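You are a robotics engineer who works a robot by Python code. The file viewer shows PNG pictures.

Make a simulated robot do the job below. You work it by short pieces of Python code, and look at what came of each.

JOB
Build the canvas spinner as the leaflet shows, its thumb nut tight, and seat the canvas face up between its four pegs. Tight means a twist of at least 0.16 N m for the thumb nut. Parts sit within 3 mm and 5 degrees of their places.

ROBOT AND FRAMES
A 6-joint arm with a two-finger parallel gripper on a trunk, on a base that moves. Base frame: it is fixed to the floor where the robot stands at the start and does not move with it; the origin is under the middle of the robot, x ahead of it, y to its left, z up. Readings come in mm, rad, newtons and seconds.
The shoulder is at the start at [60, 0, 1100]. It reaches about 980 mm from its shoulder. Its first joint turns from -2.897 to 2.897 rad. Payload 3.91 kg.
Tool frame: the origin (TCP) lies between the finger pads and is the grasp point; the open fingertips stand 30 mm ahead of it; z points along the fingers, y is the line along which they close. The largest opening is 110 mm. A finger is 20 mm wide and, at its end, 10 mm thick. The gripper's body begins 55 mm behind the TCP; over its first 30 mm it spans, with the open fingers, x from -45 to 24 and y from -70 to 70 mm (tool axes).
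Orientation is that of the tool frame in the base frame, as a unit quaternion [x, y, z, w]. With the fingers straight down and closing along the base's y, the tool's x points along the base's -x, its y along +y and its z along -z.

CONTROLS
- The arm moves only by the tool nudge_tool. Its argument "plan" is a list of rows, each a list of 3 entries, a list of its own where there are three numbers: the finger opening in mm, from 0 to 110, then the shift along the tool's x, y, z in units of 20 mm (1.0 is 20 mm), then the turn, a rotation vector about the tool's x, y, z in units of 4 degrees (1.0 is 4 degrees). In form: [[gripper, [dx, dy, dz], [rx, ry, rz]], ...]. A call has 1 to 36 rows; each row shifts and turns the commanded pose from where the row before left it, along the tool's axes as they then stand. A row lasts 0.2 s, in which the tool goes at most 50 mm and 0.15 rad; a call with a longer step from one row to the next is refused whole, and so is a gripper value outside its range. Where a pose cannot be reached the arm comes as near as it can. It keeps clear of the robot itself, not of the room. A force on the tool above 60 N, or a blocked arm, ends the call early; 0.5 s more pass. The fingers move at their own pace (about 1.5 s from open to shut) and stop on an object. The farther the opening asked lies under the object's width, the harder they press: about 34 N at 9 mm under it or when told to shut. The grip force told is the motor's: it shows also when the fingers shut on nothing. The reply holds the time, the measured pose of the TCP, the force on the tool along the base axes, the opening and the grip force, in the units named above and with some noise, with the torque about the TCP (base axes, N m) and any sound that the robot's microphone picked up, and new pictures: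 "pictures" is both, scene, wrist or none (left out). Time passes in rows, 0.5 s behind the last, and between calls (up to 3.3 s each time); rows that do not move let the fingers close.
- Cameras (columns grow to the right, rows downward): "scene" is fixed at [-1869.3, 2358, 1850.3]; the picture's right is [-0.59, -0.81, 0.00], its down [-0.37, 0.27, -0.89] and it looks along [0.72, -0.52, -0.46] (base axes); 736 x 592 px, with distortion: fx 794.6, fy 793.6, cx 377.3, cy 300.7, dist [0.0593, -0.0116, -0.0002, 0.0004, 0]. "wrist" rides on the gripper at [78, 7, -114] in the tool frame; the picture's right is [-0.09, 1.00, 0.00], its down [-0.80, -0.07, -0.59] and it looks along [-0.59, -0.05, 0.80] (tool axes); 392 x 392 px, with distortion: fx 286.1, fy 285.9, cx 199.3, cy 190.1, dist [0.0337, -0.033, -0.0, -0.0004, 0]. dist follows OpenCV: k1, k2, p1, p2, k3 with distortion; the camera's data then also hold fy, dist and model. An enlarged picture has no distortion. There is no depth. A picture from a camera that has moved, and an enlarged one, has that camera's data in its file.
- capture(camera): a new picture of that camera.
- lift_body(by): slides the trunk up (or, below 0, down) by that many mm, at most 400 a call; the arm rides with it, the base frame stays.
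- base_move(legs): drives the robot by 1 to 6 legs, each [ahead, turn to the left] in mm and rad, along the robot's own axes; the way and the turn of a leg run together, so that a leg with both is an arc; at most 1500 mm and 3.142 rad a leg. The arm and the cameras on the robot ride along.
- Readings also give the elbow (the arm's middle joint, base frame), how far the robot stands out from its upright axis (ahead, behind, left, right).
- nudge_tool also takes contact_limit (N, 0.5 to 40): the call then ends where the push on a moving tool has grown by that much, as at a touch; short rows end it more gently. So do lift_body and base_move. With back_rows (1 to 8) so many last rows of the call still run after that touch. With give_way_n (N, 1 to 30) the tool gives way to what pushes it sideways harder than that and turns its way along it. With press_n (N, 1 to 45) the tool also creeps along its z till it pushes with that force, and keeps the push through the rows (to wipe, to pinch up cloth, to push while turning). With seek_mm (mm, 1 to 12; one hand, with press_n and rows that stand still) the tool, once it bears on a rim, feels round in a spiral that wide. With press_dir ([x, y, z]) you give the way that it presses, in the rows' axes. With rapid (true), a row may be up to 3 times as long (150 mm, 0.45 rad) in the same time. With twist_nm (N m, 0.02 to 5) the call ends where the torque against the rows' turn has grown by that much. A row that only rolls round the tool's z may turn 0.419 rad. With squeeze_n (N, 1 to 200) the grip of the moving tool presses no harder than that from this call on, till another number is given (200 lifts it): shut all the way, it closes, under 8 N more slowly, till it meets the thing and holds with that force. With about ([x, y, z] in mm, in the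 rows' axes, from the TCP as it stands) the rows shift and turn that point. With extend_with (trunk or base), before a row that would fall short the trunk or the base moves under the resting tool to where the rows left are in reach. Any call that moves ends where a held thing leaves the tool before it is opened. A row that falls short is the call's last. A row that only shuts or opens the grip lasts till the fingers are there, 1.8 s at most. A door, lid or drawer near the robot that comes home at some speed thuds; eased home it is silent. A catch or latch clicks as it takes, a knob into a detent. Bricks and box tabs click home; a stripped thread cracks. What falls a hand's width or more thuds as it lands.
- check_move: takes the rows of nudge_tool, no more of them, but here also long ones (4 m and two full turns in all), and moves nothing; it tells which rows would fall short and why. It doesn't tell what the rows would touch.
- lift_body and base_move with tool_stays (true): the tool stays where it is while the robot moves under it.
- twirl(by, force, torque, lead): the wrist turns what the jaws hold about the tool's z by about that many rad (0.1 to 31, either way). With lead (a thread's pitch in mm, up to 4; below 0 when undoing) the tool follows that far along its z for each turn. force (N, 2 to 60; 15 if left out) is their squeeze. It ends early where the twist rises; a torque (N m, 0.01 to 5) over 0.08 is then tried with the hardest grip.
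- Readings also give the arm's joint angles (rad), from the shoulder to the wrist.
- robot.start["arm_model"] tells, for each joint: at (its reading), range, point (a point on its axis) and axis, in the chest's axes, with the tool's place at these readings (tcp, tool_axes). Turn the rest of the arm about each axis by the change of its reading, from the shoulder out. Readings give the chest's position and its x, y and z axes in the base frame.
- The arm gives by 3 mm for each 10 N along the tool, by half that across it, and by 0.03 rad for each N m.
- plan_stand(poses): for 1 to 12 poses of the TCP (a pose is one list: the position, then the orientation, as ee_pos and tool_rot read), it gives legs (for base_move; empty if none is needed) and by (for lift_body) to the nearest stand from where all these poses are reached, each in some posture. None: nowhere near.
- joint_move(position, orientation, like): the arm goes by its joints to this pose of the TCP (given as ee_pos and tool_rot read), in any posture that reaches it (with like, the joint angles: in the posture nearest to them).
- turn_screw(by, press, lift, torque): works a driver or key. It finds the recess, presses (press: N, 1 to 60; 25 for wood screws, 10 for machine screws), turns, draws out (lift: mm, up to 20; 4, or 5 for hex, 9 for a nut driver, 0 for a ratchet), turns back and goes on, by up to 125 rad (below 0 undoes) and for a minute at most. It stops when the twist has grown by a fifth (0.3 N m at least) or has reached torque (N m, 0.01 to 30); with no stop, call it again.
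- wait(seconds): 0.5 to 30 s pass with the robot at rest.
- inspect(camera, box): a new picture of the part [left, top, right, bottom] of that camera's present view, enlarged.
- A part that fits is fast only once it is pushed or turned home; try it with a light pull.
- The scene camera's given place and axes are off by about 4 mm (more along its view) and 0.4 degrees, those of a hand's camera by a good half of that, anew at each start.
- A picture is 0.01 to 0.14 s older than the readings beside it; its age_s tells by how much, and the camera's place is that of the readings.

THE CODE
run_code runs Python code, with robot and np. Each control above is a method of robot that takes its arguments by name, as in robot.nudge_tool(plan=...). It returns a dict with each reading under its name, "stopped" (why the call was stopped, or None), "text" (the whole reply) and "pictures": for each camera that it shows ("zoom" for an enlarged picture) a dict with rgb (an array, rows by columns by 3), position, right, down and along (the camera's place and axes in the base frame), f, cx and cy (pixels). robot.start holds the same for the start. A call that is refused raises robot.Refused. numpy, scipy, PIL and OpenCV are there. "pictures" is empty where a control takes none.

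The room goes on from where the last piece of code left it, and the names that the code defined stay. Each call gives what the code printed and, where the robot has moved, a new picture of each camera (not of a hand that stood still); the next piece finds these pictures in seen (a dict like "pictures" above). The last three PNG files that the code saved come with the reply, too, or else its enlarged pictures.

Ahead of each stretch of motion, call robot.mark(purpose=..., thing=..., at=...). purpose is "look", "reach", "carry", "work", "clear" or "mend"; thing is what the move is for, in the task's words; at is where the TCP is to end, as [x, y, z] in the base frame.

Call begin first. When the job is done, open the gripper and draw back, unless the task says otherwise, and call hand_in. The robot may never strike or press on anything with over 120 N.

Request:
begin()

```text
The code runs in /workdir/runs/start0.
t: 0.0
ee_pos: [341.8, 259.3, 1131.8]
tool_rot: [0.0, 1.0, -0.001, 0.0]
contact_force: [-0.3, 0.6, 0.1]
wrist_torque: [-0.01, 0.01, -0.04]
width: 110.1
grasp_force: 0.0
joint angles: [-0.747, 0.028, 0.0, 2.098, 0.0, 1.016, 0.747]
elbow: [97.8, 35.3, 1497.1]
trunk travel left (down, up): [-525.0, 85.0]
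robot x, y, heading: [3.1, -0.9, 0.002]
stands out: [399.0, 260.0, 330.0, 263.0]
chest position: [0.4, 0.8, 1099.7]
chest axes: [[1.0, 0.0, 0.0], [0.0, 1.0, 0.0], [0.0, 0.0, 1.0]]
at 0 s; pictures: scene, wrist
```

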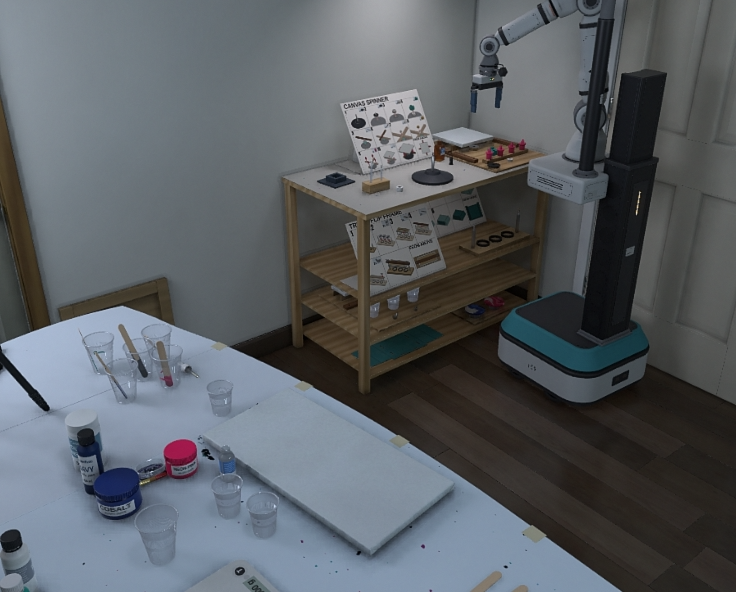

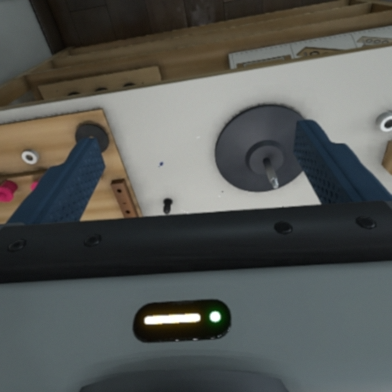

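```python
from PIL import Image
import json
print({k:v for k,v in robot.start.items() if k not in ('pictures','text')})
def save(p,name):
    Image.fromarray(np.asarray(p['rgb']).astype(np.uint8)).save(name)
r=robot.inspect(camera='scene', box=[330,80,445,180]); save(r['pictures']['zoom'],'leaf.png'); print(r['text'])
r=robot.inspect(camera='scene', box=[425,110,555,195]); save(r['pictures']['zoom'],'right.png')
r=robot.inspect(camera='scene', box=[305,140,465,210]); save(r['pictures']['zoom'],'left.png')
print({k:v for k,v in r['pictures']['zoom'].items() if k!='rgb'}, r['pictures']['zoom']['rgb'].shape)
```

```text
{'stopped': None, 't': 0.0, 'ee_pos': [341.8, 259.3, 1131.8], 'tool_rot': [0.0, 1.0, -0.001, 0.0], 'contact_force': [-0.3, 0.6, 0.1], 'wrist_torque': [-0.01, 0.01, -0.04], 'width': 110.1, 'grasp_force': 0.0, 'joint angles': [-0.747, 0.028, 0.0, 2.098, 0.0, 1.016, 0.747], 'elbow': [97.8, 35.3, 1497.1], 'trunk travel left (down, up)': [-525.0, 85.0], 'robot x, y, heading': [3.1, -0.9, 0.002], 'stands out': [399.0, 260.0, 330.0, 263.0], 'chest position': [0.4, 0.8, 1099.7], 'chest axes': [[1.0, 0.0, 0.0], [0.0, 1.0, 0.0], [0.0, 0.0, 1.0]], 'arm_model': {'at': [-0.74648, 0.02775, 0.0, 2.09719, 0.0, 1.01665, 0.74648], 'range': [[-2.86234, 2.86234], [-1.46608, 2.05949], [0.0, 0.0], [0.03491, 2.56563], [-2.86234, 2.86234], [-2.00713, 2.00713], [-3.00197, 3.00197]], 'point': [[60.0, 0.0, -159.8], [60.0, -0.1, 0.2], [62.4, 2.2, 120.1], [95.8, 33.1, 399.0], [184.3, 115.0, 368.8], [341.4, 260.3, 236.4], [341.4, 260.3, 166.4]], 'axis': [[0.0, 0.0, -1.0], [-0.6791, 0.734, 0.0], [0.0, 0.0, 0.0], [-0.6791, 0.734, 0.0], [0.6242, 0.5775, -0.5263], [-0.6791, 0.734, 0.0], [0.0, 0.0, -1.0]], 'slides': [False, False, False, False, False, False, False], 'tcp': [341.4, 260.3, 31.4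], 'tool_axes': [[-1.0, -0.0001, 0.0], [-0.0001, 1.0, 0.0], [0.0, 0.0, -1.0]]}}
5.93 times; it has an f, cx and cy of its own
{'position': array([-1869.3,  2358. ,  1850.3]), 'right': array([-0.5872, -0.8095,  0.    ]), 'down': array([-0.3742,  0.2714, -0.8868]), 'along': array([ 0.7178, -0.5207, -0.4622]), 'f': 3660.0, 'cx': 332.7, 'cy': 872.8, 'age_s': 0.075} (589, 736, 3)
at 0 s; pictures: leaf.png, right.png, left.png
```

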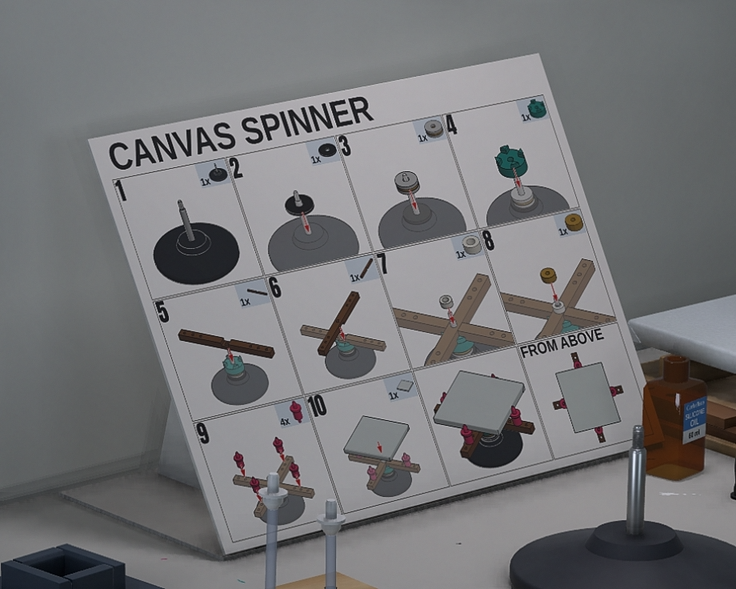

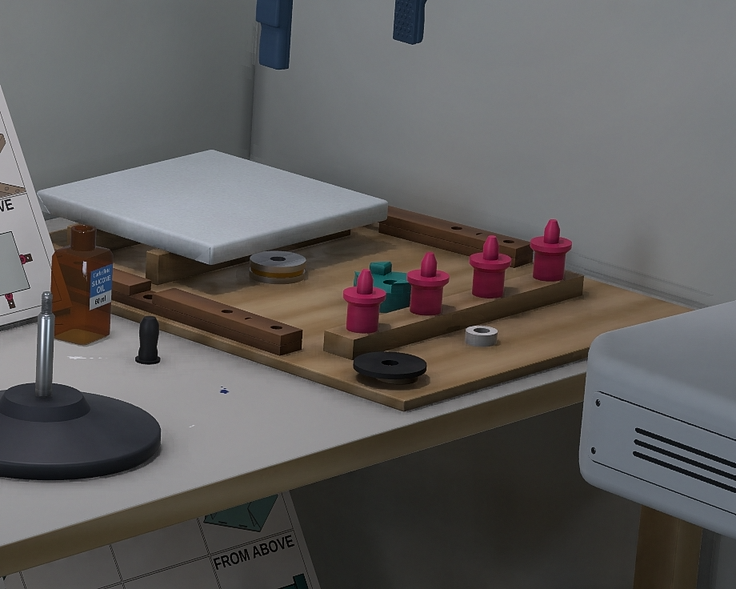

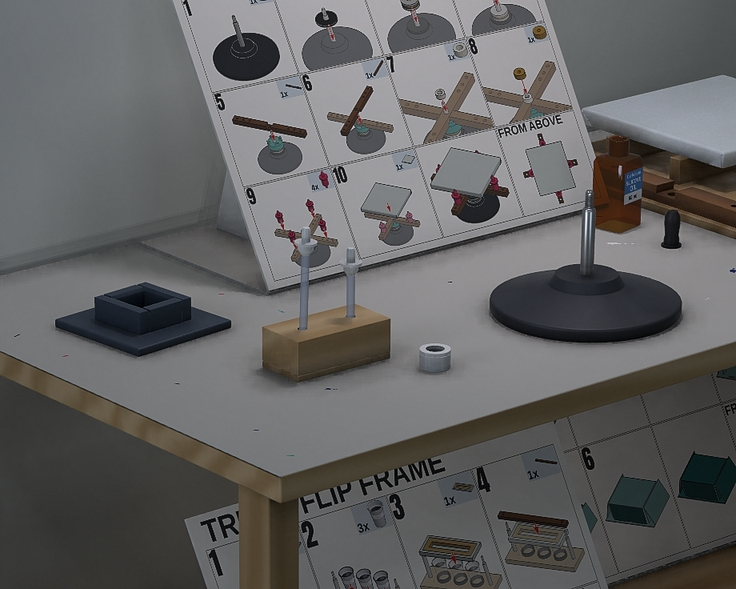

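```python
def zoom(cam,box,name=None):
    r=robot.inspect(camera=cam, box=box); p=r['pictures']['zoom']
    if name: save(p,name)
    return p
zoom('scene',[345,100,390,136],'a.png');zoom('scene',[382,90,427,126],'b.png');zoom('scene',[352,120,397,156],'c.png')
```

```text
at 0 s; pictures: a.png, b.png, c.png
```

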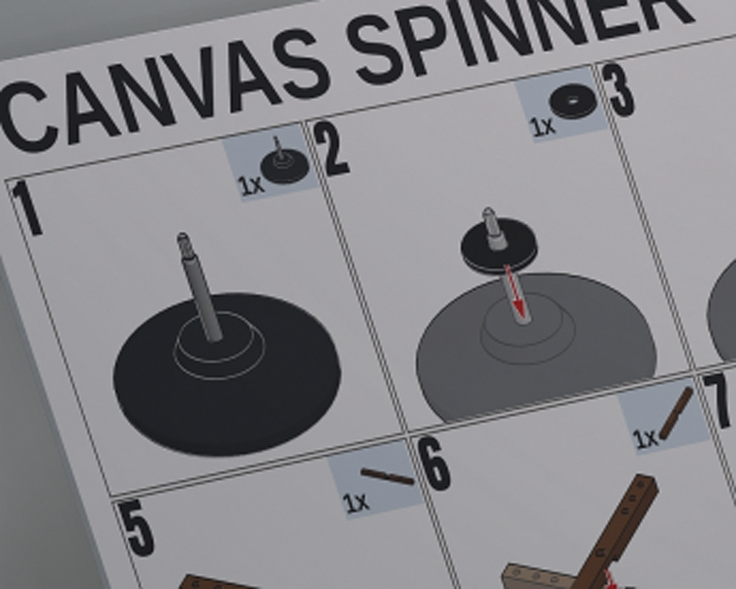

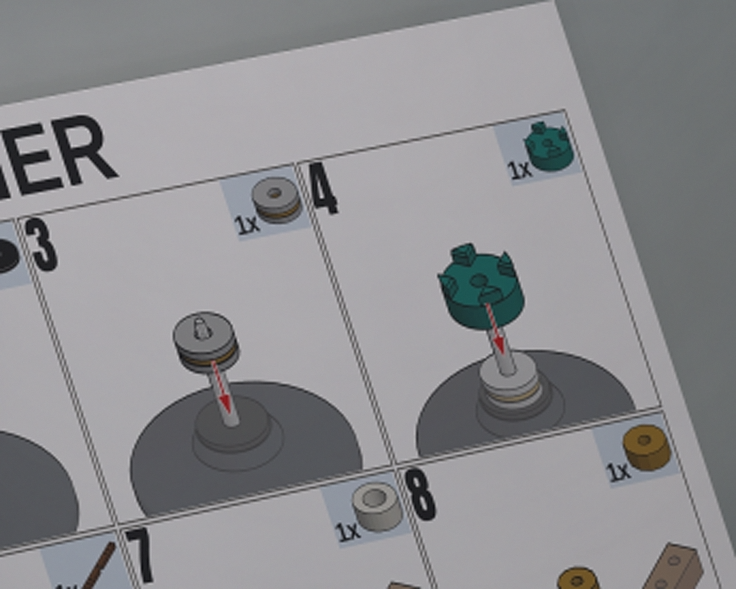

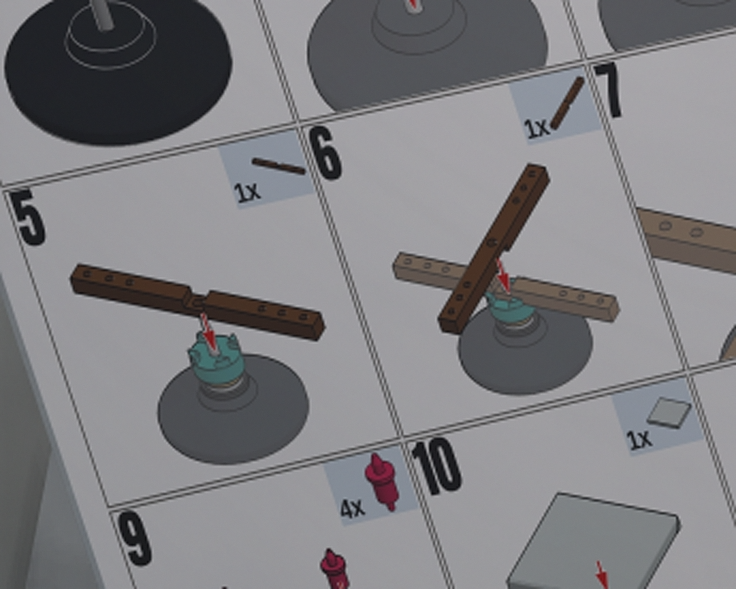

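```python
zoom('scene',[388,112,433,148],'a.png');zoom('scene',[358,140,403,176],'b.png');zoom('scene',[394,130,439,166],'c.png')
```

```text
at 0 s; pictures: a.png, b.png, c.png
```

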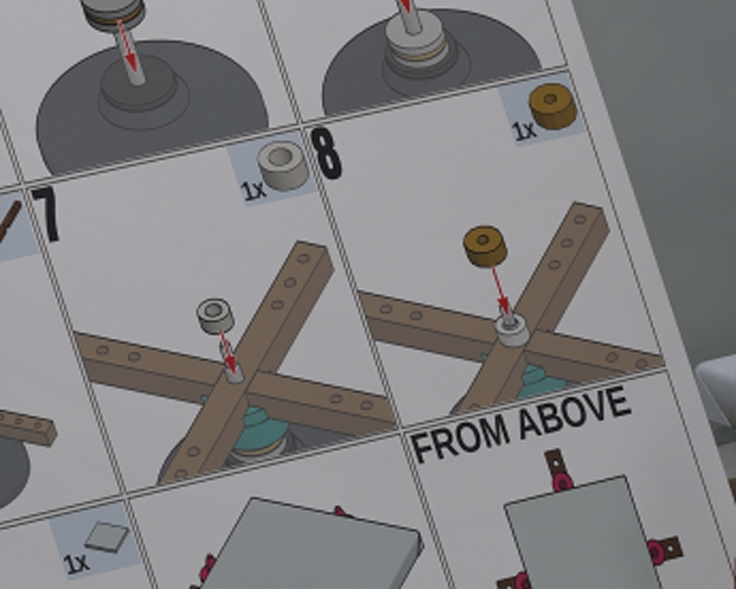

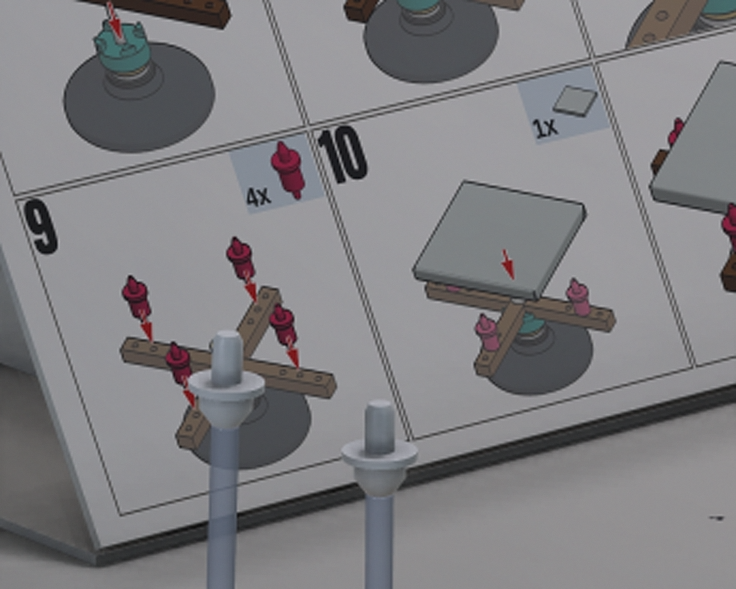

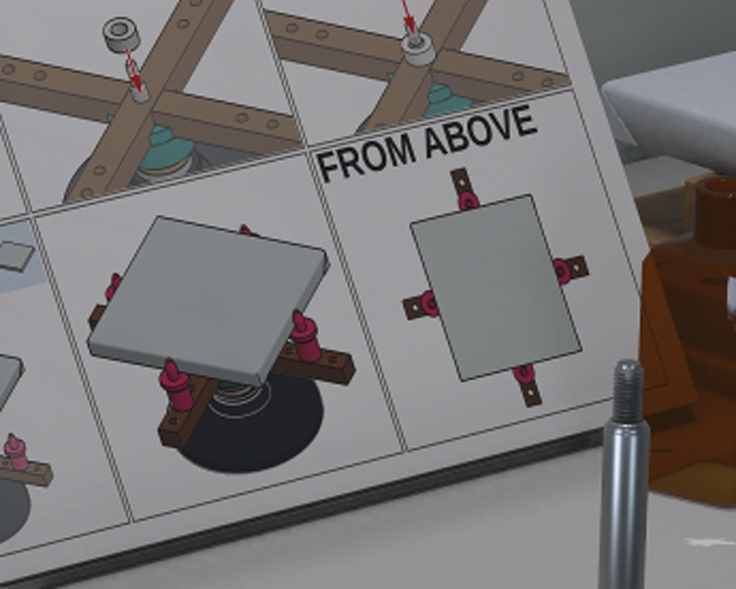

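```python
zoom('scene',[460,137,505,173],'a.png');zoom('scene',[485,135,535,175],'b.png');zoom('scene',[428,125,488,173],'c.png')
```

```text
at 0 s; pictures: a.png, b.png, c.png
```

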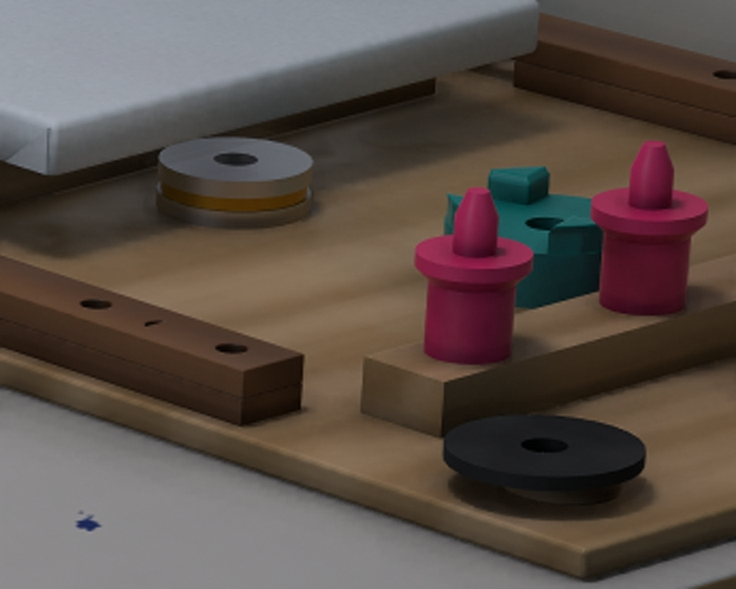

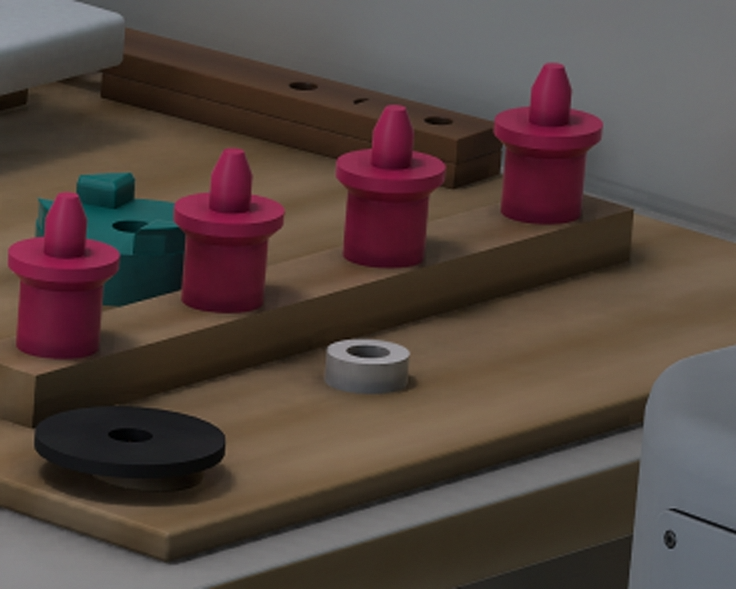

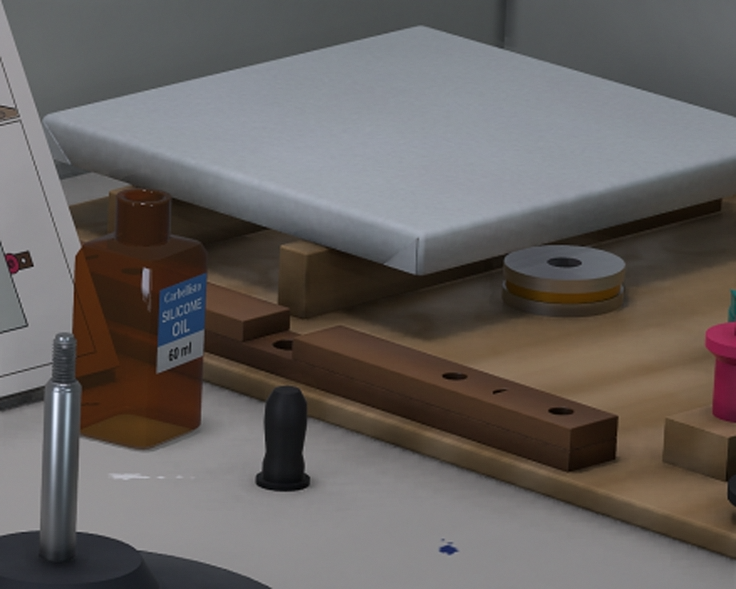

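```python
w=robot.capture(camera='wrist')['pictures']['wrist']
print({k:v for k,v in w.items() if k!='rgb'})
W0=w
Z0a=zoom('wrist',[0,80,170,250],'a.png');Z0b=zoom('wrist',[200,80,392,230],'b.png');zoom('scene',[300,170,560,380],'c.png')
print({k:v for k,v in Z0a.items() if k!='rgb'},Z0a['rgb'].shape)
s=robot.capture(camera='scene')['pictures']['scene']
print({k:v for k,v in s.items() if k!='rgb'})
```

```text
{'position': array([ 263.5,  266.9, 1245.2]), 'right': array([ 8.830e-02,  9.961e-01, -2.000e-04]), 'down': array([ 0.8005, -0.0708,  0.5951]), 'along': array([ 0.5928, -0.0527, -0.8037]), 'f': 286.1, 'cx': 199.3, 'cy': 190.1, 'fy': 285.9, 'dist': array([ 0.0337, -0.033 , -0.    , -0.0004,  0.    ]), 'model': 'radial', 'age_s': 0.043}
{'position': array([ 263.5,  266.9, 1245.2]), 'right': array([ 8.830e-02,  9.961e-01, -2.000e-04]), 'down': array([ 0.8005, -0.0708,  0.5951]), 'along': array([ 0.5928, -0.0527, -0.8037]), 'f': 661.6, 'cx': 458.0, 'cy': 253.5, 'age_s': 0.043} (392, 392, 3)
{'position': array([-1869.3,  2358. ,  1850.3]), 'right': array([-0.5872, -0.8095,  0.    ]), 'down': array([-0.3742,  0.2714, -0.8868]), 'along': array([ 0.7178, -0.5207, -0.4622]), 'f': 794.6, 'cx': 377.3, 'cy': 300.7, 'fy': 793.6, 'dist': array([ 0.0593, -0.0116, -0.0002,  0.0004,  0.    ]), 'model': 'radial', 'age_s': 0.075}
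at 0 s; pictures: a.png, b.png, c.png
```

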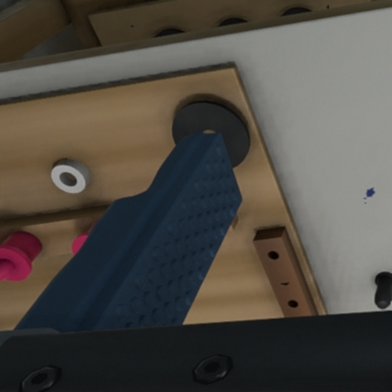

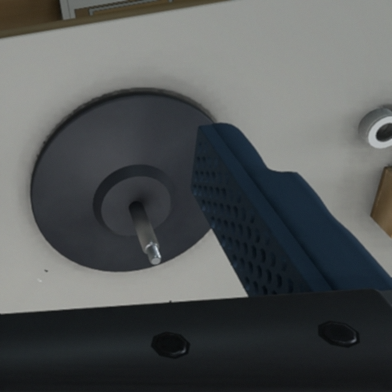

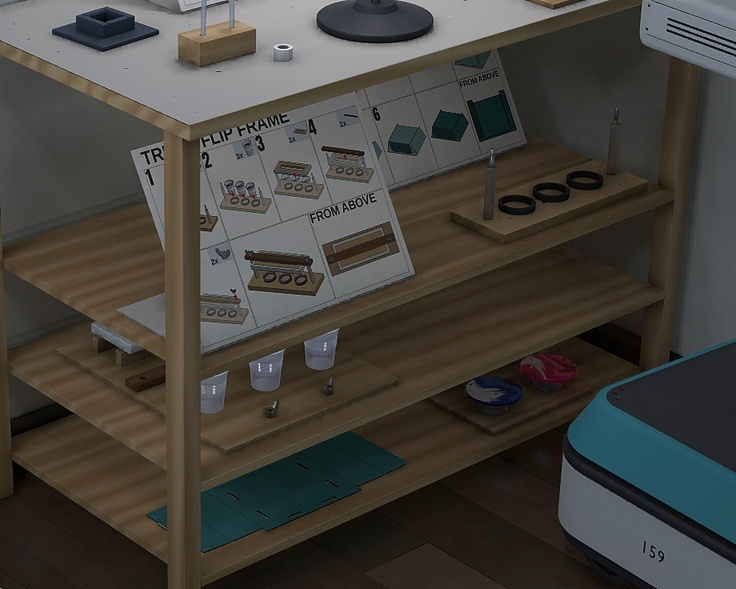

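```python
import cv2
from scipy.spatial.transform import Rotation as Rot
from scipy.optimize import least_squares
np.set_printoptions(precision=2,suppress=True,linewidth=150)
def camR(p):
    R=np.array([p['right'],p['down'],p['along']],float).T
    u,_,vt=np.linalg.svd(R); return u@vt
def ray(p,u,v):
    f=p['f']; fy=p.get('fy',f)
    if 'dist' in p:
        K=np.array([[f,0,p['cx']],[0,fy,p['cy']],[0,0,1.]])
        x,y=cv2.undistortPoints(np.array([[[u,v]]],float),K,np.array(p['dist'],float)).ravel()
    else: x,y=(u-p['cx'])/f,(v-p['cy'])/fy
    d=camR(p)@np.array([x,y,1.]); return np.array(p['position'],float),d/np.linalg.norm(d)
def proj(p,X):
    X=np.atleast_2d(np.array(X,float)); c=(X-p['position'])@camR(p)
    x=c[:,0]/c[:,2]; y=c[:,1]/c[:,2]
    if 'dist' in p:
        k1,k2,p1,p2,k3=p['dist']; r2=x*x+y*y; k=1+k1*r2+k2*r2*r2+k3*r2**3
        x,y=x*k+2*p1*x*y+p2*(r2+2*x*x), y*k+p1*(r2+2*y*y)+2*p2*x*y
    return np.stack([x*p['f']+p['cx'],y*p.get('fy',p['f'])+p['cy']],1)
def onz(p,u,v,z):
    o,d=ray(p,u,v); return o+d*(z-o[2])/d[2]
def tri(*obs):
    A=np.zeros((3,3));b=np.zeros(3);rs=[]
    for p,u,v in obs:
        o,d=ray(p,u,v); M=np.eye(3)-np.outer(d,d); A+=M;b+=M@o; rs.append((o,M))
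    X=np.linalg.solve(A,b); return X,[round(float(np.linalg.norm(M@(X-o))),2) for o,M in rs]
SR=zoom('scene',[425,110,555,195]); SL=zoom('scene',[305,140,465,210])
print('tip',tri((SR,46,293),(Z0b,155,260)))
print('spindle foot',tri((SR,44,395),(Z0b,137,207)))
print('washer',tri((SR,390,362),(Z0a,210,133)))
print('spacer',tri((SR,481,330),(Z0a,68,179)))
print('tray corner',tri((SR,405,403),(Z0a,235,67)))
print('blue spot',tri((SR,224,390),(Z0a,370,192)))
print('arm hole',tri((SR,276,326),(Z0a,273,255)),tri((SR,227,311),(Z0a,293,303)))
print('ring',tri((SL,435,348),(Z0b,385,132)))
G=zoom('scene',[450,40,530,120],'a.png')
print(proj(G,[[341.8,259.3+60,1101.8],[341.8,259.3-60,1101.8]]))
```

```text
tip (array([515.42, 354.85, 903.66]), [2.78, 2.78])
spindle foot (array([514.92, 355.32, 829.39]), [3.83, 3.83])
washer (array([458.36,  69.1 , 812.28]), [2.31, 2.31])
spacer (array([489.56, -54.66, 805.46]), [2.74, 2.74])
tray corner (array([416.67,  94.04, 796.73]), [3.76, 3.76])
blue spot (array([527.29, 171.02, 793.13]), [3.23, 3.23])
arm hole (array([564.34,  88.19, 817.35]), [3.51, 3.51]) (array([615.14,  92.43, 817.5 ]), [3.74, 3.74])
ring (array([476.93, 550.54, 810.78]), [1.87, 1.87])
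[[229.55 512.68]
 [402.88 478.68]]
at 0 s; pictures: a.png
```

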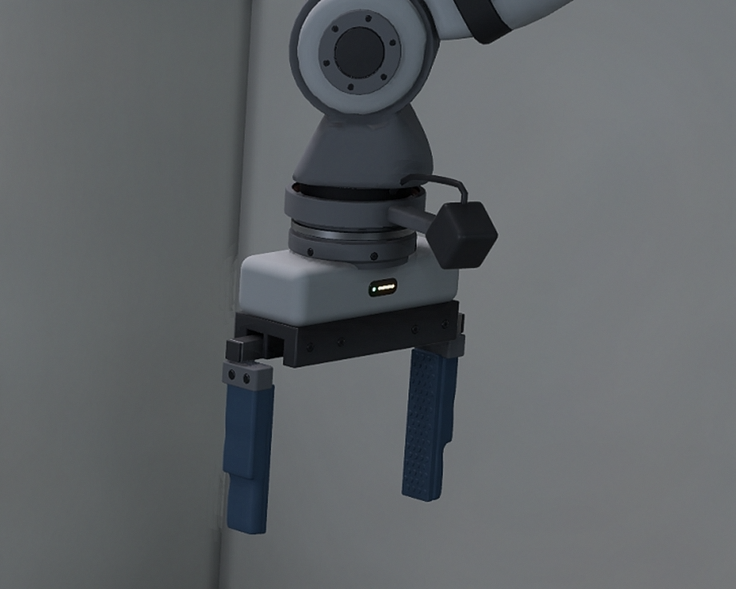

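```python
def fixcam(p,dR):
    q=dict(p); R=dR@camR(p); q['right'],q['down'],q['along']=R[:,0],R[:,1],R[:,2]; return q
def resid(w):
    q=fixcam(G,Rot.from_rotvec(w).as_matrix())
    return np.r_[(proj(q,[[341.8,259.3+60,1101.8],[341.8,259.3-60,1101.8]])-np.array([[247,530],[421,497]])).ravel(), 3000*np.dot(w,G['along'])]
sol=least_squares(resid,np.zeros(3)); print(sol.x*57.3,sol.fun)
dRs=Rot.from_rotvec(sol.x).as_matrix()
SRc=fixcam(SR,dRs); SLc=fixcam(SL,dRs)
print('tip',tri((SRc,46,293),(Z0b,155,260)))
print('spindle foot',tri((SRc,44,395),(Z0b,137,207)))
print('washer',tri((SRc,390,362),(Z0a,210,133)))
print('spacer',tri((SRc,481,330),(Z0a,68,179)))
print('tray corner',tri((SRc,405,403),(Z0a,235,67)))
print('blue spot',tri((SRc,224,390),(Z0a,370,192)))
print('arm hole',tri((SRc,276,326),(Z0a,273,255)),tri((SRc,227,311),(Z0a,293,303)))
for z in (845,855):
  print('canvas',[onz(SRc,u,v,z) for u,v in [(38,190),(212,150),(388,202),(212,247)]])
print('bearing',onz(SRc,278,258,825),'hub',onz(SRc,390,282,828))
print('peg tips',[onz(SRc,u,v,870) for u,v in [(365,272),(429,253),(491,236),(553,220)]])
print('arm2 end',onz(SRc,522,245,825))
print('bottle',onz(SRc,83,335,800),'bulb',onz(SRc,148,360,800))
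print('leaflet feet',onz(SLc,268,293,800),onz(SLc,141,240,800))
print('table corner',onz(SLc,281,477,800))
L=zoom('scene',[330,80,445,180])
src=np.float32([[89,139],[540,53],[667,448],[225,555]])
H=cv2.getPerspectiveTransform(src,np.float32([[0,0],[1400,0],[1400,1150],[0,1150]]))
Image.fromarray(cv2.warpPerspective(L['rgb'],H,(1400,1150),flags=cv2.INTER_CUBIC)).save('a.png')
```

```text
[-0.03 -0.18  0.16] [ 0.33  0.54 -0.33 -0.54 -0.04]
tip (array([519.12, 357.87, 908.59]), [4.0, 4.0])
spindle foot (array([518.12, 358.43, 835.1 ]), [2.94, 2.94])
washer (array([456.51,  78.47, 824.52]), [3.02, 3.02])
spacer (array([484.25, -39.75, 820.64]), [1.77, 1.77])
tray corner (array([416.13, 102.27, 808.51]), [1.41, 1.41])
blue spot (array([527.65, 176.67, 802.17]), [3.24, 3.24])
arm hole (array([562.57,  96.12, 827.79]), [2.9, 2.9]) (array([614.03,  99.55, 826.91]), [3.06, 3.06])
canvas [array([913.73,  44.02, 845.  ]), array([ 922.74, -150.88,  845.  ]), array([ 720.51, -161.23,  845.  ]), array([707.94,  37.26, 845.  ])]
canvas [array([886.04,  67.04, 855.  ]), array([ 894.97, -125.93,  855.  ]), array([ 694.75, -136.17,  855.  ]), array([682.3 ,  60.34, 855.  ])]
bearing [705.53 -30.86 825.  ] hub [598.59 -50.47 828.  ]
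peg tips [array([527.01,  45.92, 870.  ]), array([535.08, -27.27, 870.  ]), array([540.35, -97.31, 870.  ]), array([ 543.77, -167.03,  870.  ])]
arm2 end [ 618.12 -212.08  825.  ]
bottle [702.5  170.38 800.  ] bulb [625.44 170.72 800.  ]
leaflet feet [732.57 554.97 800.  ] [930.5  562.09 800.  ]
table corner [352.94 807.31 800.  ]
at 0 s; pictures: a.png
```

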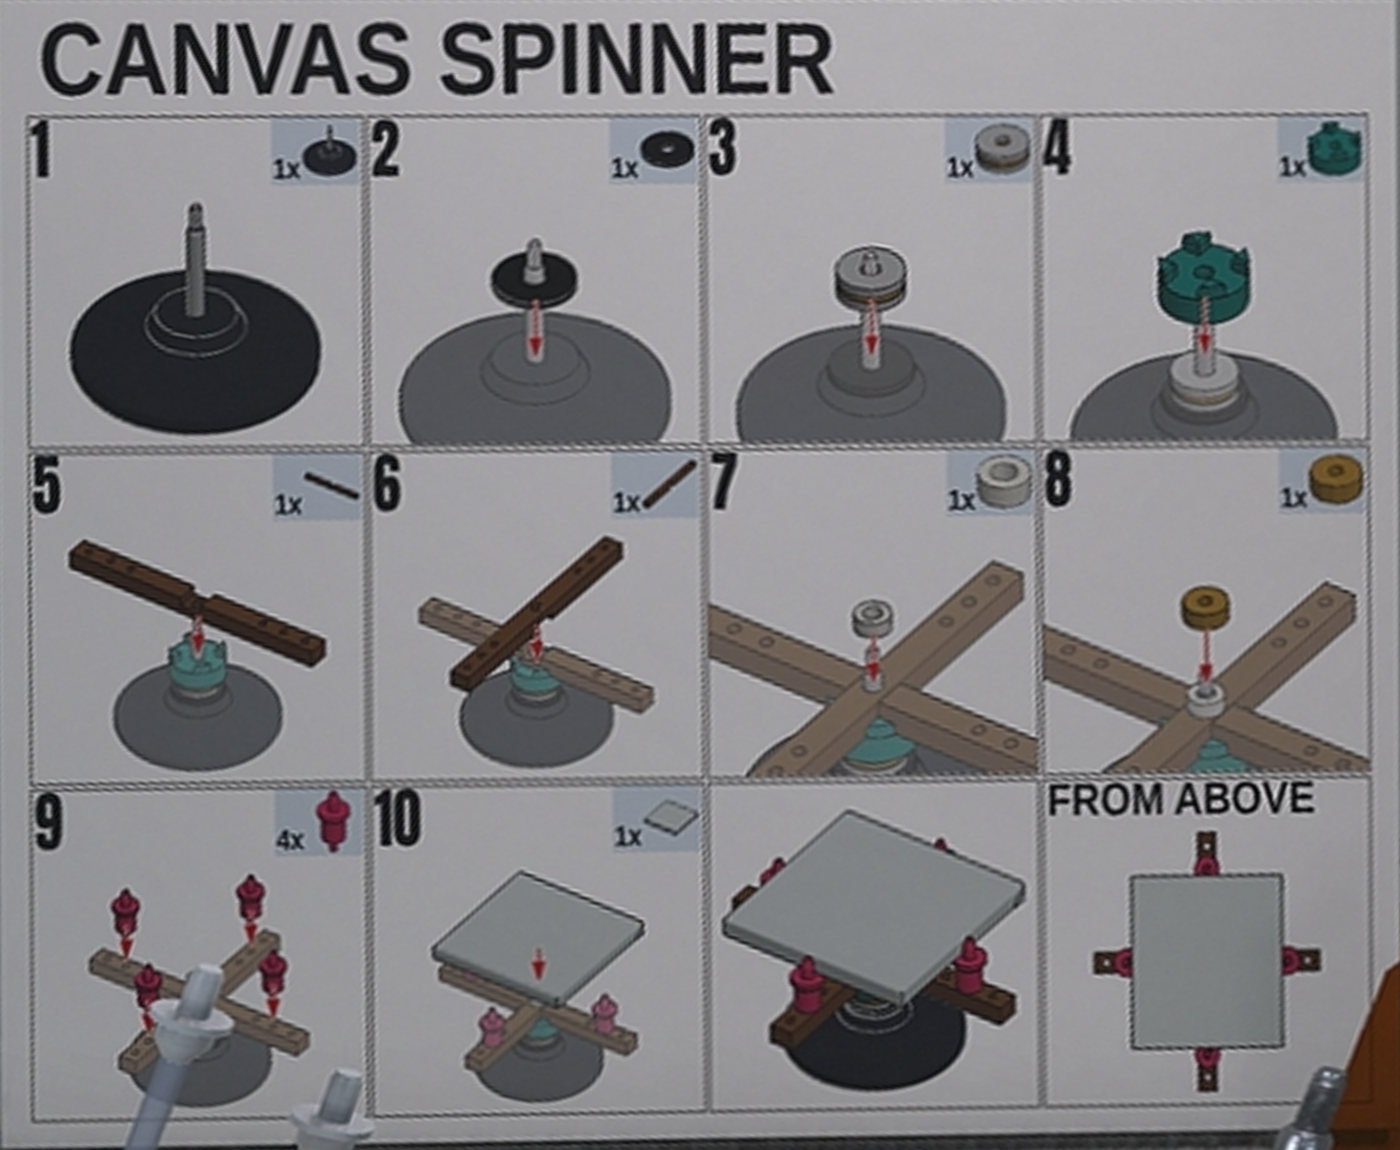

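```python
import time, pickle
def hires(box=(0,0,392,262),tile=98,cam='wrist'):
    """stitch enlarged tiles into one undistorted picture"""
    l,t,r,b=box; ps=[]
    nx=max(1,int(np.ceil((r-l-8)/(tile-8)))); ny=max(1,int(np.ceil((b-t-8)/(tile-8))))
    xs=np.linspace(l,r-tile,nx) if nx>1 else [l]; ys=np.linspace(t,b-tile,ny) if ny>1 else [t]
    for y in ys:
        for x in xs:
            x=int(round(x));y=int(round(y))
            ps.append(robot.inspect(camera=cam,box=[x,y,x+tile,y+tile])['pictures']['zoom'])
    F=float(np.mean([p['f'] for p in ps]))
    x0=min(-p['cx']/p['f'] for p in ps)*F; x1=max((p['rgb'].shape[1]-p['cx'])/p['f'] for p in ps)*F
    y0=min(-p['cy']/p['f'] for p in ps)*F; y1=max((p['rgb'].shape[0]-p['cy'])/p['f'] for p in ps)*F
    Wd,Hh=int(x1-x0),int(y1-y0); acc=np.zeros((Hh,Wd,3),np.float32); wt=np.zeros((Hh,Wd),np.float32)
    for p in ps:
        s=F/p['f']; M=np.array([[s,0,-x0-s*p['cx']],[0,s,-y0-s*p['cy']]])
        h,w_=p['rgb'].shape[:2]
        wy=np.minimum(np.arange(h)+1,h-np.arange(h)).clip(0,20); wx=np.minimum(np.arange(w_)+1,w_-np.arange(w_)).clip(0,20)
        wm=cv2.warpAffine(np.outer(wy,wx).astype(np.float32),M,(Wd,Hh))
        acc+=cv2.warpAffine(p['rgb'].astype(np.float32),M,(Wd,Hh),flags=cv2.INTER_CUBIC,borderMode=cv2.BORDER_REPLICATE)*wm[...,None]; wt+=wm
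    out={k:np.mean([p[k] for p in ps],0) for k in ('position','right','down','along')}
    out.update(rgb=(acc/np.maximum(wt,1e-6)[...,None]).clip(0,255).astype(np.uint8),f=F,cx=-x0,cy=-y0,spread=np.std([p['position'] for p in ps],0))
    return out
t0=time.time(); V={}; V['start']=hires(); print(time.time()-t0,{k:v for k,v in V['start'].items() if k!='rgb'},V['start']['rgb'].shape); save(V['start'],'a.png')
r=robot.inspect(camera='wrist',box=[0,0,98,98]); print(r.keys(), r['text'])
```

```text
6.830681800842285 {'position': array([ 263.5,  266.9, 1245.2]), 'right': array([ 0.09,  1.  , -0.  ]), 'down': array([ 0.8 , -0.07,  0.6 ]), 'along': array([ 0.59, -0.05, -0.8 ]), 'f': 1147.4333333333334, 'cx': 796.1003181274262, 'cy': 760.3340746577941, 'spread': array([0., 0., 0.])} (1048, 1567, 3)
dict_keys(['stopped', 'text', '3.99 times; it has an f, cx and cy of its own', 'pictures']) 3.99 times; it has an f, cx and cy of its own
at 0 s; pictures: a.png
```

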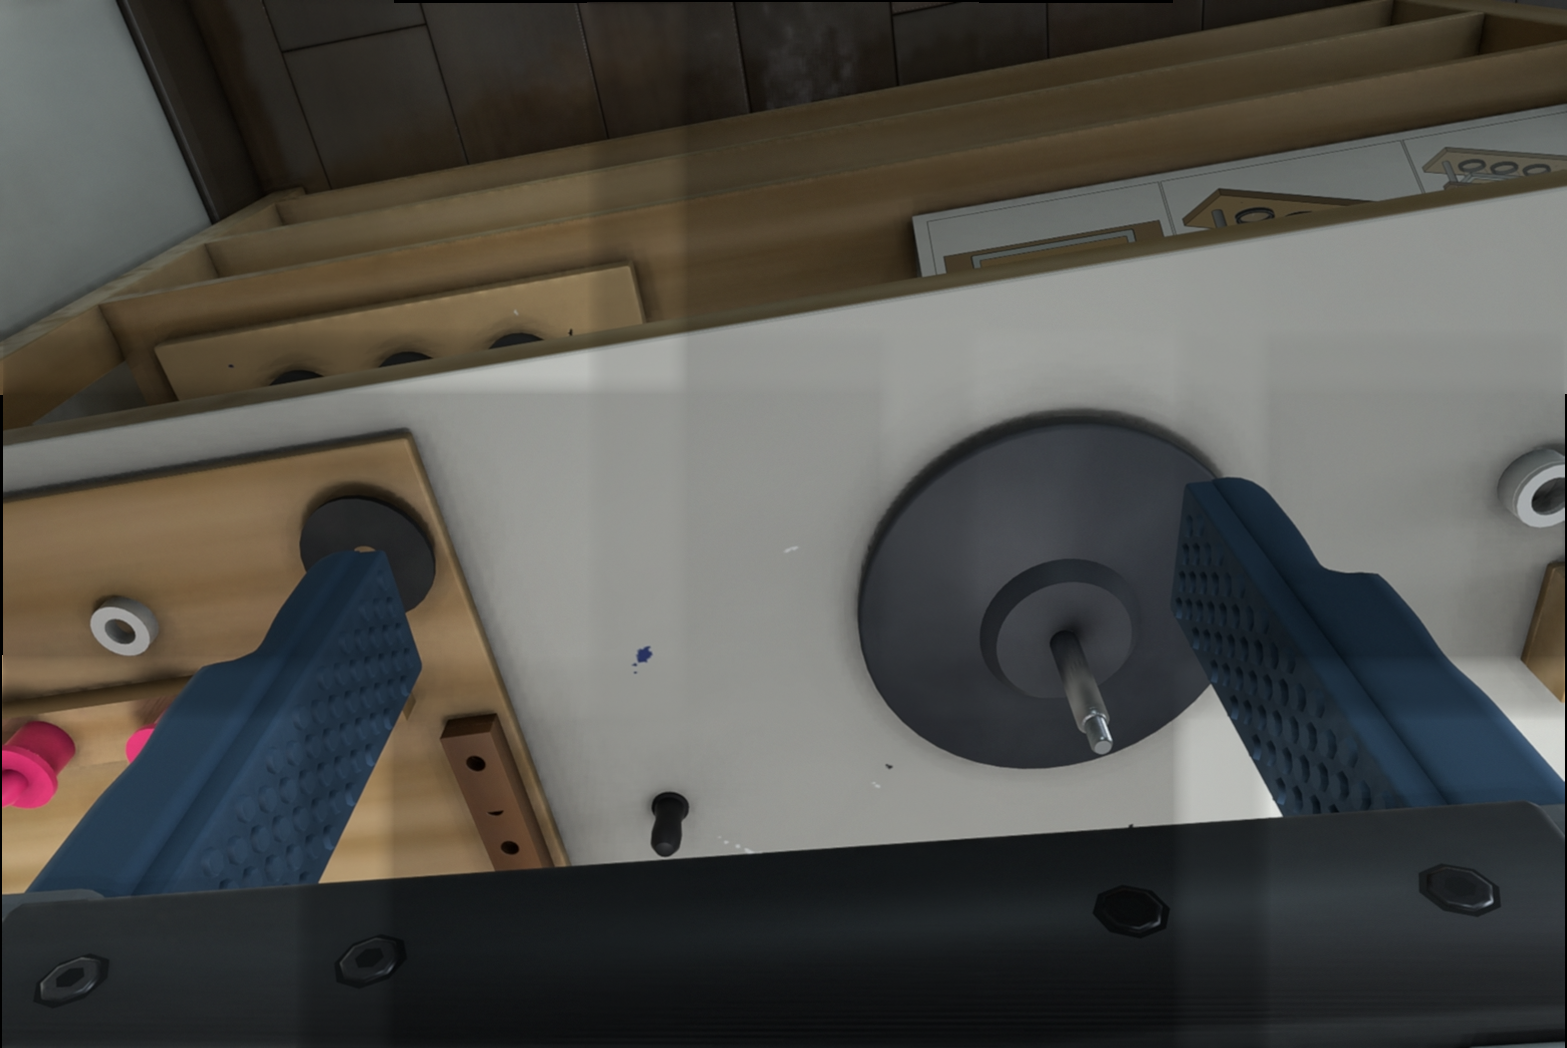

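```python
from scipy.spatial.transform import Slerp
from scipy.ndimage import gaussian_filter1d
DOWN=Rot.from_quat([0,1,0,0])
def Rz(deg): return Rot.from_euler('z',deg,degrees=True)
def down(yaw=0): return Rz(yaw)*DOWN
class S: pass
st=S(); st.p=np.array([341.4,260.3,1131.4]); st.R=DOWN; st.g=110.; st.last=robot.start; st.log=[]
def path(wps,v=170.,w=0.55,blend=25.,acc=450.,p0=None,R0=None,g0=None):
    """wps: (pos,Rot or None,grip or None). Gives a list of poses, one per 0.2 s row, corners rounded, speed eased."""
    P=[st.p if p0 is None else np.array(p0,float)];Rs=[st.R if R0 is None else R0];Gs=[st.g if g0 is None else g0]
    for p,R,g in wps:
        P.append(np.array(p,float));Rs.append(Rs[-1] if R is None else R);Gs.append(Gs[-1] if g is None else g)
    P=np.array(P); seg=[max(np.linalg.norm(P[i+1]-P[i]),(Rs[i+1]*Rs[i].inv()).magnitude()*v/w,1e-3) for i in range(len(P)-1)]
    s=np.r_[0,np.cumsum(seg)]; Lt=s[-1]; n=max(int(Lt*2),8); ss=np.linspace(0,Lt,n)
    pp=np.stack([np.interp(ss,s,P[:,k]) for k in range(3)],1)
    q=Slerp(s,Rot.concatenate(Rs))(ss.clip(0,Lt)).as_quat()
    for i in range(1,n):
        if q[i]@q[i-1]<0:q[i]*=-1
    gg=np.interp(ss,s,Gs)
    if len(P)>2 and blend>0:
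        sig=blend/2.5/(Lt/n); m=min(n-1,int(4*sig)+1)
        def sm(a):
            e=np.r_[2*a[0]-a[m:0:-1],a,2*a[-1]-a[-2:-m-2:-1]]; return gaussian_filter1d(e,sig,axis=0,truncate=3.9)[m:-m]
        pp=sm(pp); q=sm(q)
    vv=min(v,np.sqrt(Lt*acc)); T=Lt/vv+vv/acc; N=max(1,int(np.ceil(T/0.2))); ta=vv/acc
    out=[]
    for k in range(1,N+1):
        t=T*k/N; d=0.5*acc*t*t if t<ta else (Lt-0.5*acc*(T-t)**2 if t>T-ta else 0.5*acc*ta*ta+vv*(t-ta))
        out.append((np.array([np.interp(d,ss,pp[:,j]) for j in range(3)]),Rot.from_quat([np.interp(d,ss,q[:,j]) for j in range(4)]),float(np.interp(d,ss,gg))))
    out[-1]=(P[-1],Rs[-1],Gs[-1]); return out
def rows_of(poses):
    p,R=st.p,st.R; rows=[]
    for p1,R1,g in poses:
        rows.append([float(np.clip(g,0,110)),[float(x) for x in R.inv().apply(p1-p)/20],[float(x) for x in np.degrees((R.inv()*R1).as_rotvec())/4]]); p,R=p1,R1
    return rows
def report(r):
    e=np.array(r['ee_pos'])-st.p; a=np.degrees((Rot.from_quat(r['tool_rot'])*st.R.inv()).as_rotvec())
    print('t',r['t'],'stop:',r['stopped'],'| pos',r['ee_pos'],'err',e,'rot err',a,'| F',r['contact_force'],'T',r['wrist_torque'],'| w',r['width'],'gf',r['grasp_force'],'| q',r['joint angles'])
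    known={'stopped','text','pictures','t','ee_pos','tool_rot','contact_force','wrist_torque','width','grasp_force','joint angles','elbow','trunk travel left (down, up)','robot x, y, heading','stands out','chest position','chest axes'}
    ex={k:v for k,v in r.items() if k not in known}
    if ex: print('   ',ex)
def run(poses,**kw):
    r=robot.nudge_tool(plan=rows_of(poses),**kw)
    st.p,st.R,st.g=poses[-1]; st.last=r; st.log.append((st.p.copy(),st.R,r['ee_pos'],r['tool_rot'])); report(r)
    if r['stopped']: print(r['text']); sync(r)
    return r
def sync(r):
    st.p=np.array(r['ee_pos'],float); st.R=Rot.from_quat(r['tool_rot'])
def go(wps,v=170.,w=0.55,blend=25.,acc=450.,hold=0,**kw):
    ps=path(wps,v,w,blend,acc); return run(ps+[ps[-1]]*hold,**kw)
def grip(g,**kw): return run([(st.p,st.R,g)],**kw)
def mark(pu,th,at): robot.mark(purpose=pu,thing=th,at=[float(x) for x in at])
tgt=[457,76,1070]
ps=path([(tgt,None,76)]); print(robot.check_move(plan=rows_of(ps))['text'])
mark('reach','washer',[457,76,845]); r=run(ps); print(r['text'])
V['s1']=hires(); save(V['s1'],'a.png')
```

```text
every row is in reach
t 2.8 stop: None | pos [457.6, 72.9, 1069.0] err [ 0.6 -3.1 -1. ] rot err [0.   0.34 0.11] | F [0.0, -0.7, 0.6] T [0.0, 0.01, -0.02] | w 75.8 gf 0.1 | q [-0.182, 0.161, 0.0, 2.126, 0.002, 0.86, 0.18]
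    {"joints allow a turn about the tool's z of": [2.793, -3.142]}
t: 2.8
ee_pos: [457.6, 72.9, 1069.0]
tool_rot: [-0.001, 1.0, 0.0, -0.003]
contact_force: [0.0, -0.7, 0.6]
wrist_torque: [0.0, 0.01, -0.02]
width: 75.8
grasp_force: 0.1
joint angles: [-0.182, 0.161, 0.0, 2.126, 0.002, 0.86, 0.18]
elbow: [160.0, 17.3, 1487.2]
joints allow a turn about the tool's z of: [2.793, -3.142]
trunk travel left (down, up): [-525.0, 85.0]
robot x, y, heading: [3.1, -0.9, 0.002]
stands out: [511.0, 260.0, 263.0, 263.0]
chest position: [0.6, 0.7, 1099.7]
chest axes: [[1.0, 0.0, -0.0002], [0.0, 1.0, 0.0], [0.0002, 0.0, 1.0]]
at 3 s; pictures: scene, wrist, a.png
```

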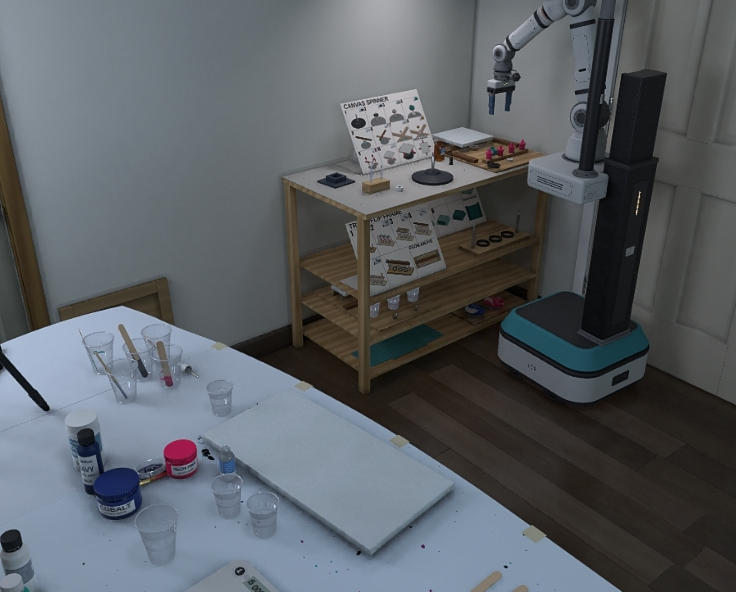

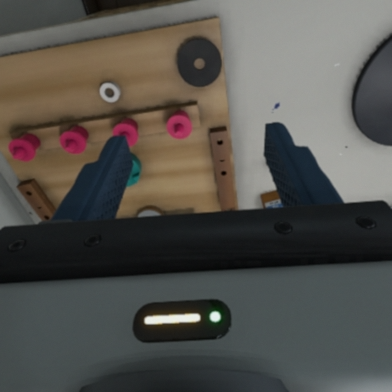

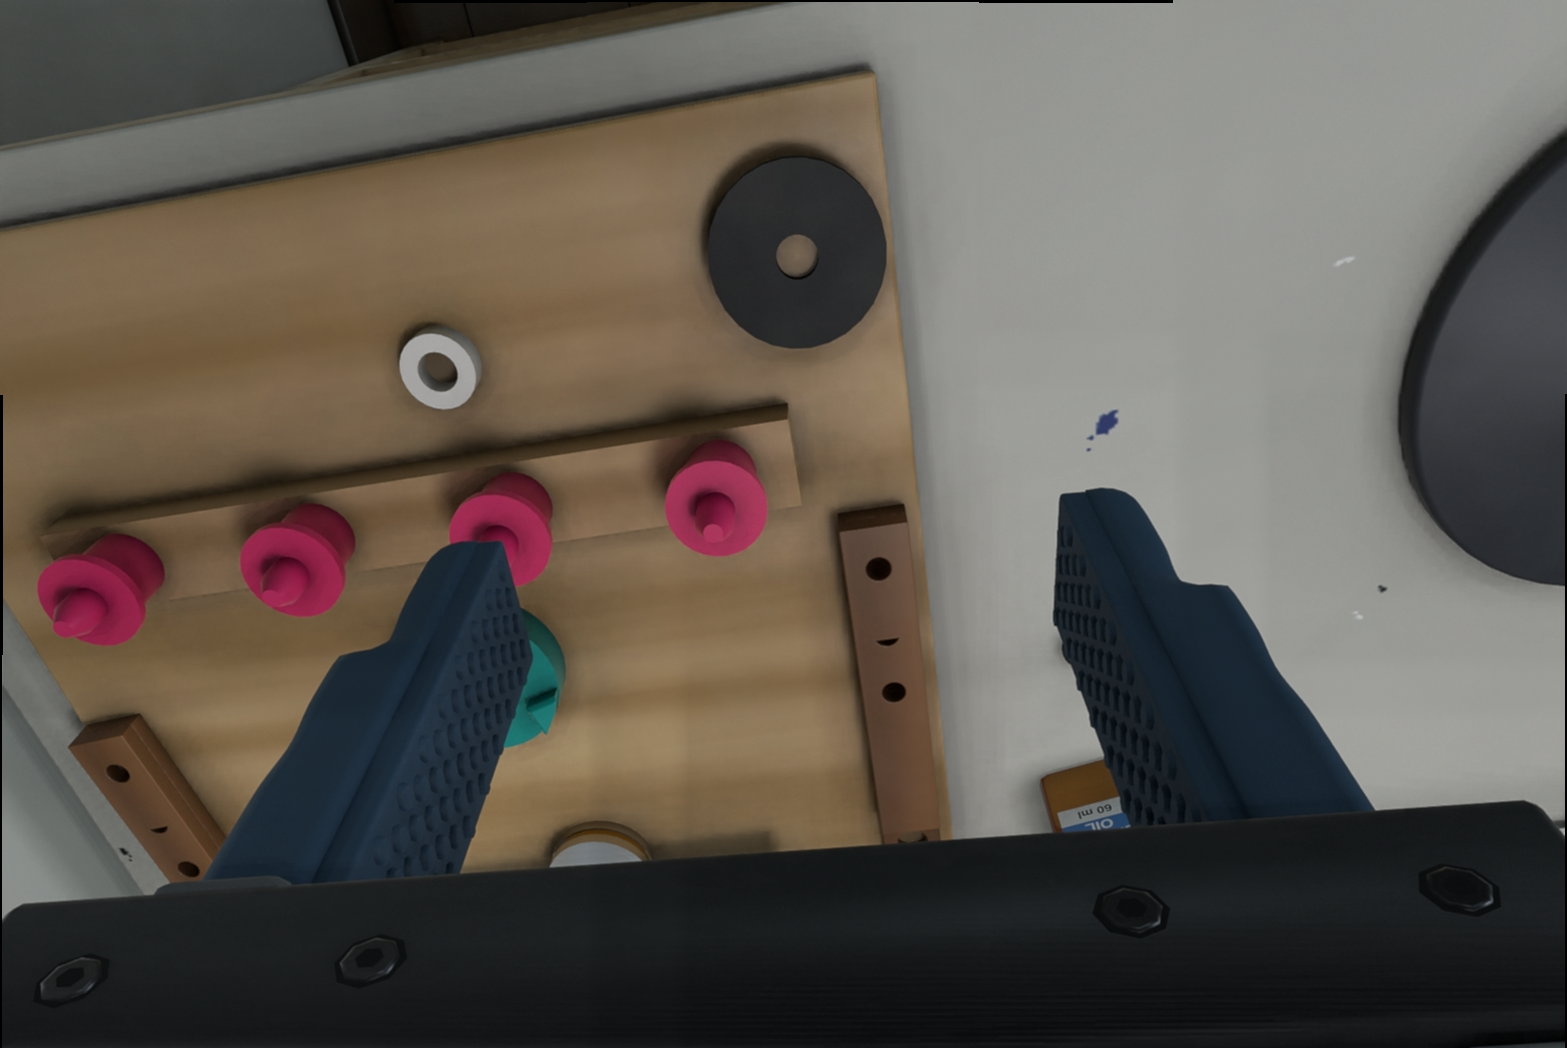

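```python
a,b=V['start'],V['s1']
print('blue',tri((a,644,654),(b,1106,423)))
print('white',tri((a,791,549),(b,1344,262)))
print('dark',tri((a,889,767),(b,1382,588)))
print('hole1',tri((a,476,763),(b,878,568)),tri((a,510,847),(b,894,692)))
print('spacer',tri((a,120,631),(b,437,371)))
print('traycorner',tri((a,408,437),(b,873,74)))
print('armcorner',tri((a,442,738),(b,839,532)),tri((a,492,731),(b,905,522)))
for z in (818,822,826): print('washer',onz(b,797,256,z),np.linalg.norm(onz(b,708,252,z)-onz(b,886,250,z)),np.linalg.norm(onz(b,776,256,z)-onz(b,818,256,z)))
# finger corners in the tool frame
CAMP=np.array([78,7,-114.]); 
def toolcam(p,r):
    R=Rot.from_quat(r['tool_rot']); q=dict(p)
    q['position']=R.inv().apply(p['position']-np.array(r['ee_pos']))
    for k in ('right','down','along'): q[k]=R.inv().apply(p[k])
    return q
ta,tb=toolcam(a,robot.start),toolcam(b,r)
for t in (ta,tb): print([np.round(t[k],4).tolist() for k in ('position','right','down','along')])
for t,pts in ((ta,[(384,552),(421,666),(1186,484),(1172,606)]),(tb,[(500,543),(532,660),(1061,495),(1054,616)])):
    print([onz(t,u,v,30) for u,v in pts])
am=robot.start['arm_model']
def fk(q,chest=(0,0,1100.)):
    T=np.eye(4)
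    for qi,q0,pt,ax in zip(q,am['at'],am['point'],am['axis']):
        ax=np.array(ax)
        if np.linalg.norm(ax)<.5: continue
        R=Rot.from_rotvec(ax/np.linalg.norm(ax)*(qi-q0)).as_matrix(); M=np.eye(4);M[:3,:3]=R;M[:3,3]=np.array(pt)-R@pt; T=T@M
    return T[:3,:3]@am['tcp']+T[:3,3]+chest, Rot.from_matrix(T[:3,:3]@np.array(am['tool_axes']).T)
print(fk(r['joint angles'])[0],fk(robot.start['joint angles'])[0])
```

```text
blue (array([528.59, 174.14, 797.23]), [0.63, 0.63])
white (array([482.42, 245.54, 797.31]), [0.69, 0.69])
dark (array([601.86, 282.36, 797.65]), [0.19, 0.19])
hole1 (array([564.25,  92.73, 822.57]), [0.4, 0.4]) (array([615.67,  96.35, 822.8 ]), [0.58, 0.58])
spacer (array([485.94, -44.12, 816.21]), [0.5, 0.5])
traycorner (array([417.64,  98.83, 802.9 ]), [0.58, 0.58])
armcorner (array([550.53,  80.06, 820.41]), [0.41, 0.41]) (array([549.76, 102.92, 818.62]), [0.27, 0.27])
washer [461.68  73.47 818.  ] 53.212237556183275 12.585358989915306
washer [460.8   73.54 822.  ] 52.63179318687667 12.448076644783963
washer [459.92  73.62 826.  ] 52.051348817570066 12.310794299652631
[[78.3, 7.3732, -113.415], [-0.0883, 0.9961, -0.0018], [-0.8005, -0.072, -0.595], [-0.5928, -0.0511, 0.8038]]
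[[77.4779, 7.5543, -115.2372], [-0.0887, 0.9961, -0.0004], [-0.8001, -0.0714, -0.5955], [-0.5932, -0.0526, 0.8034]]
[array([ 12.96, -54.83,  30.  ]), array([ -5.42, -54.95,  30.  ]), array([13.14, 53.55, 30.  ]), array([-5.17, 53.64, 30.  ])]
[array([ 11.09, -39.37,  30.  ]), array([ -7.89, -39.22,  30.  ]), array([11.31, 37.49, 30.  ]), array([-7.28, 37.38, 30.  ])]
[ 457.42   73.45 1069.53] [ 341.15  260.34 1131.03]
at 3 s; pictures: none, as the robot has not moved
```

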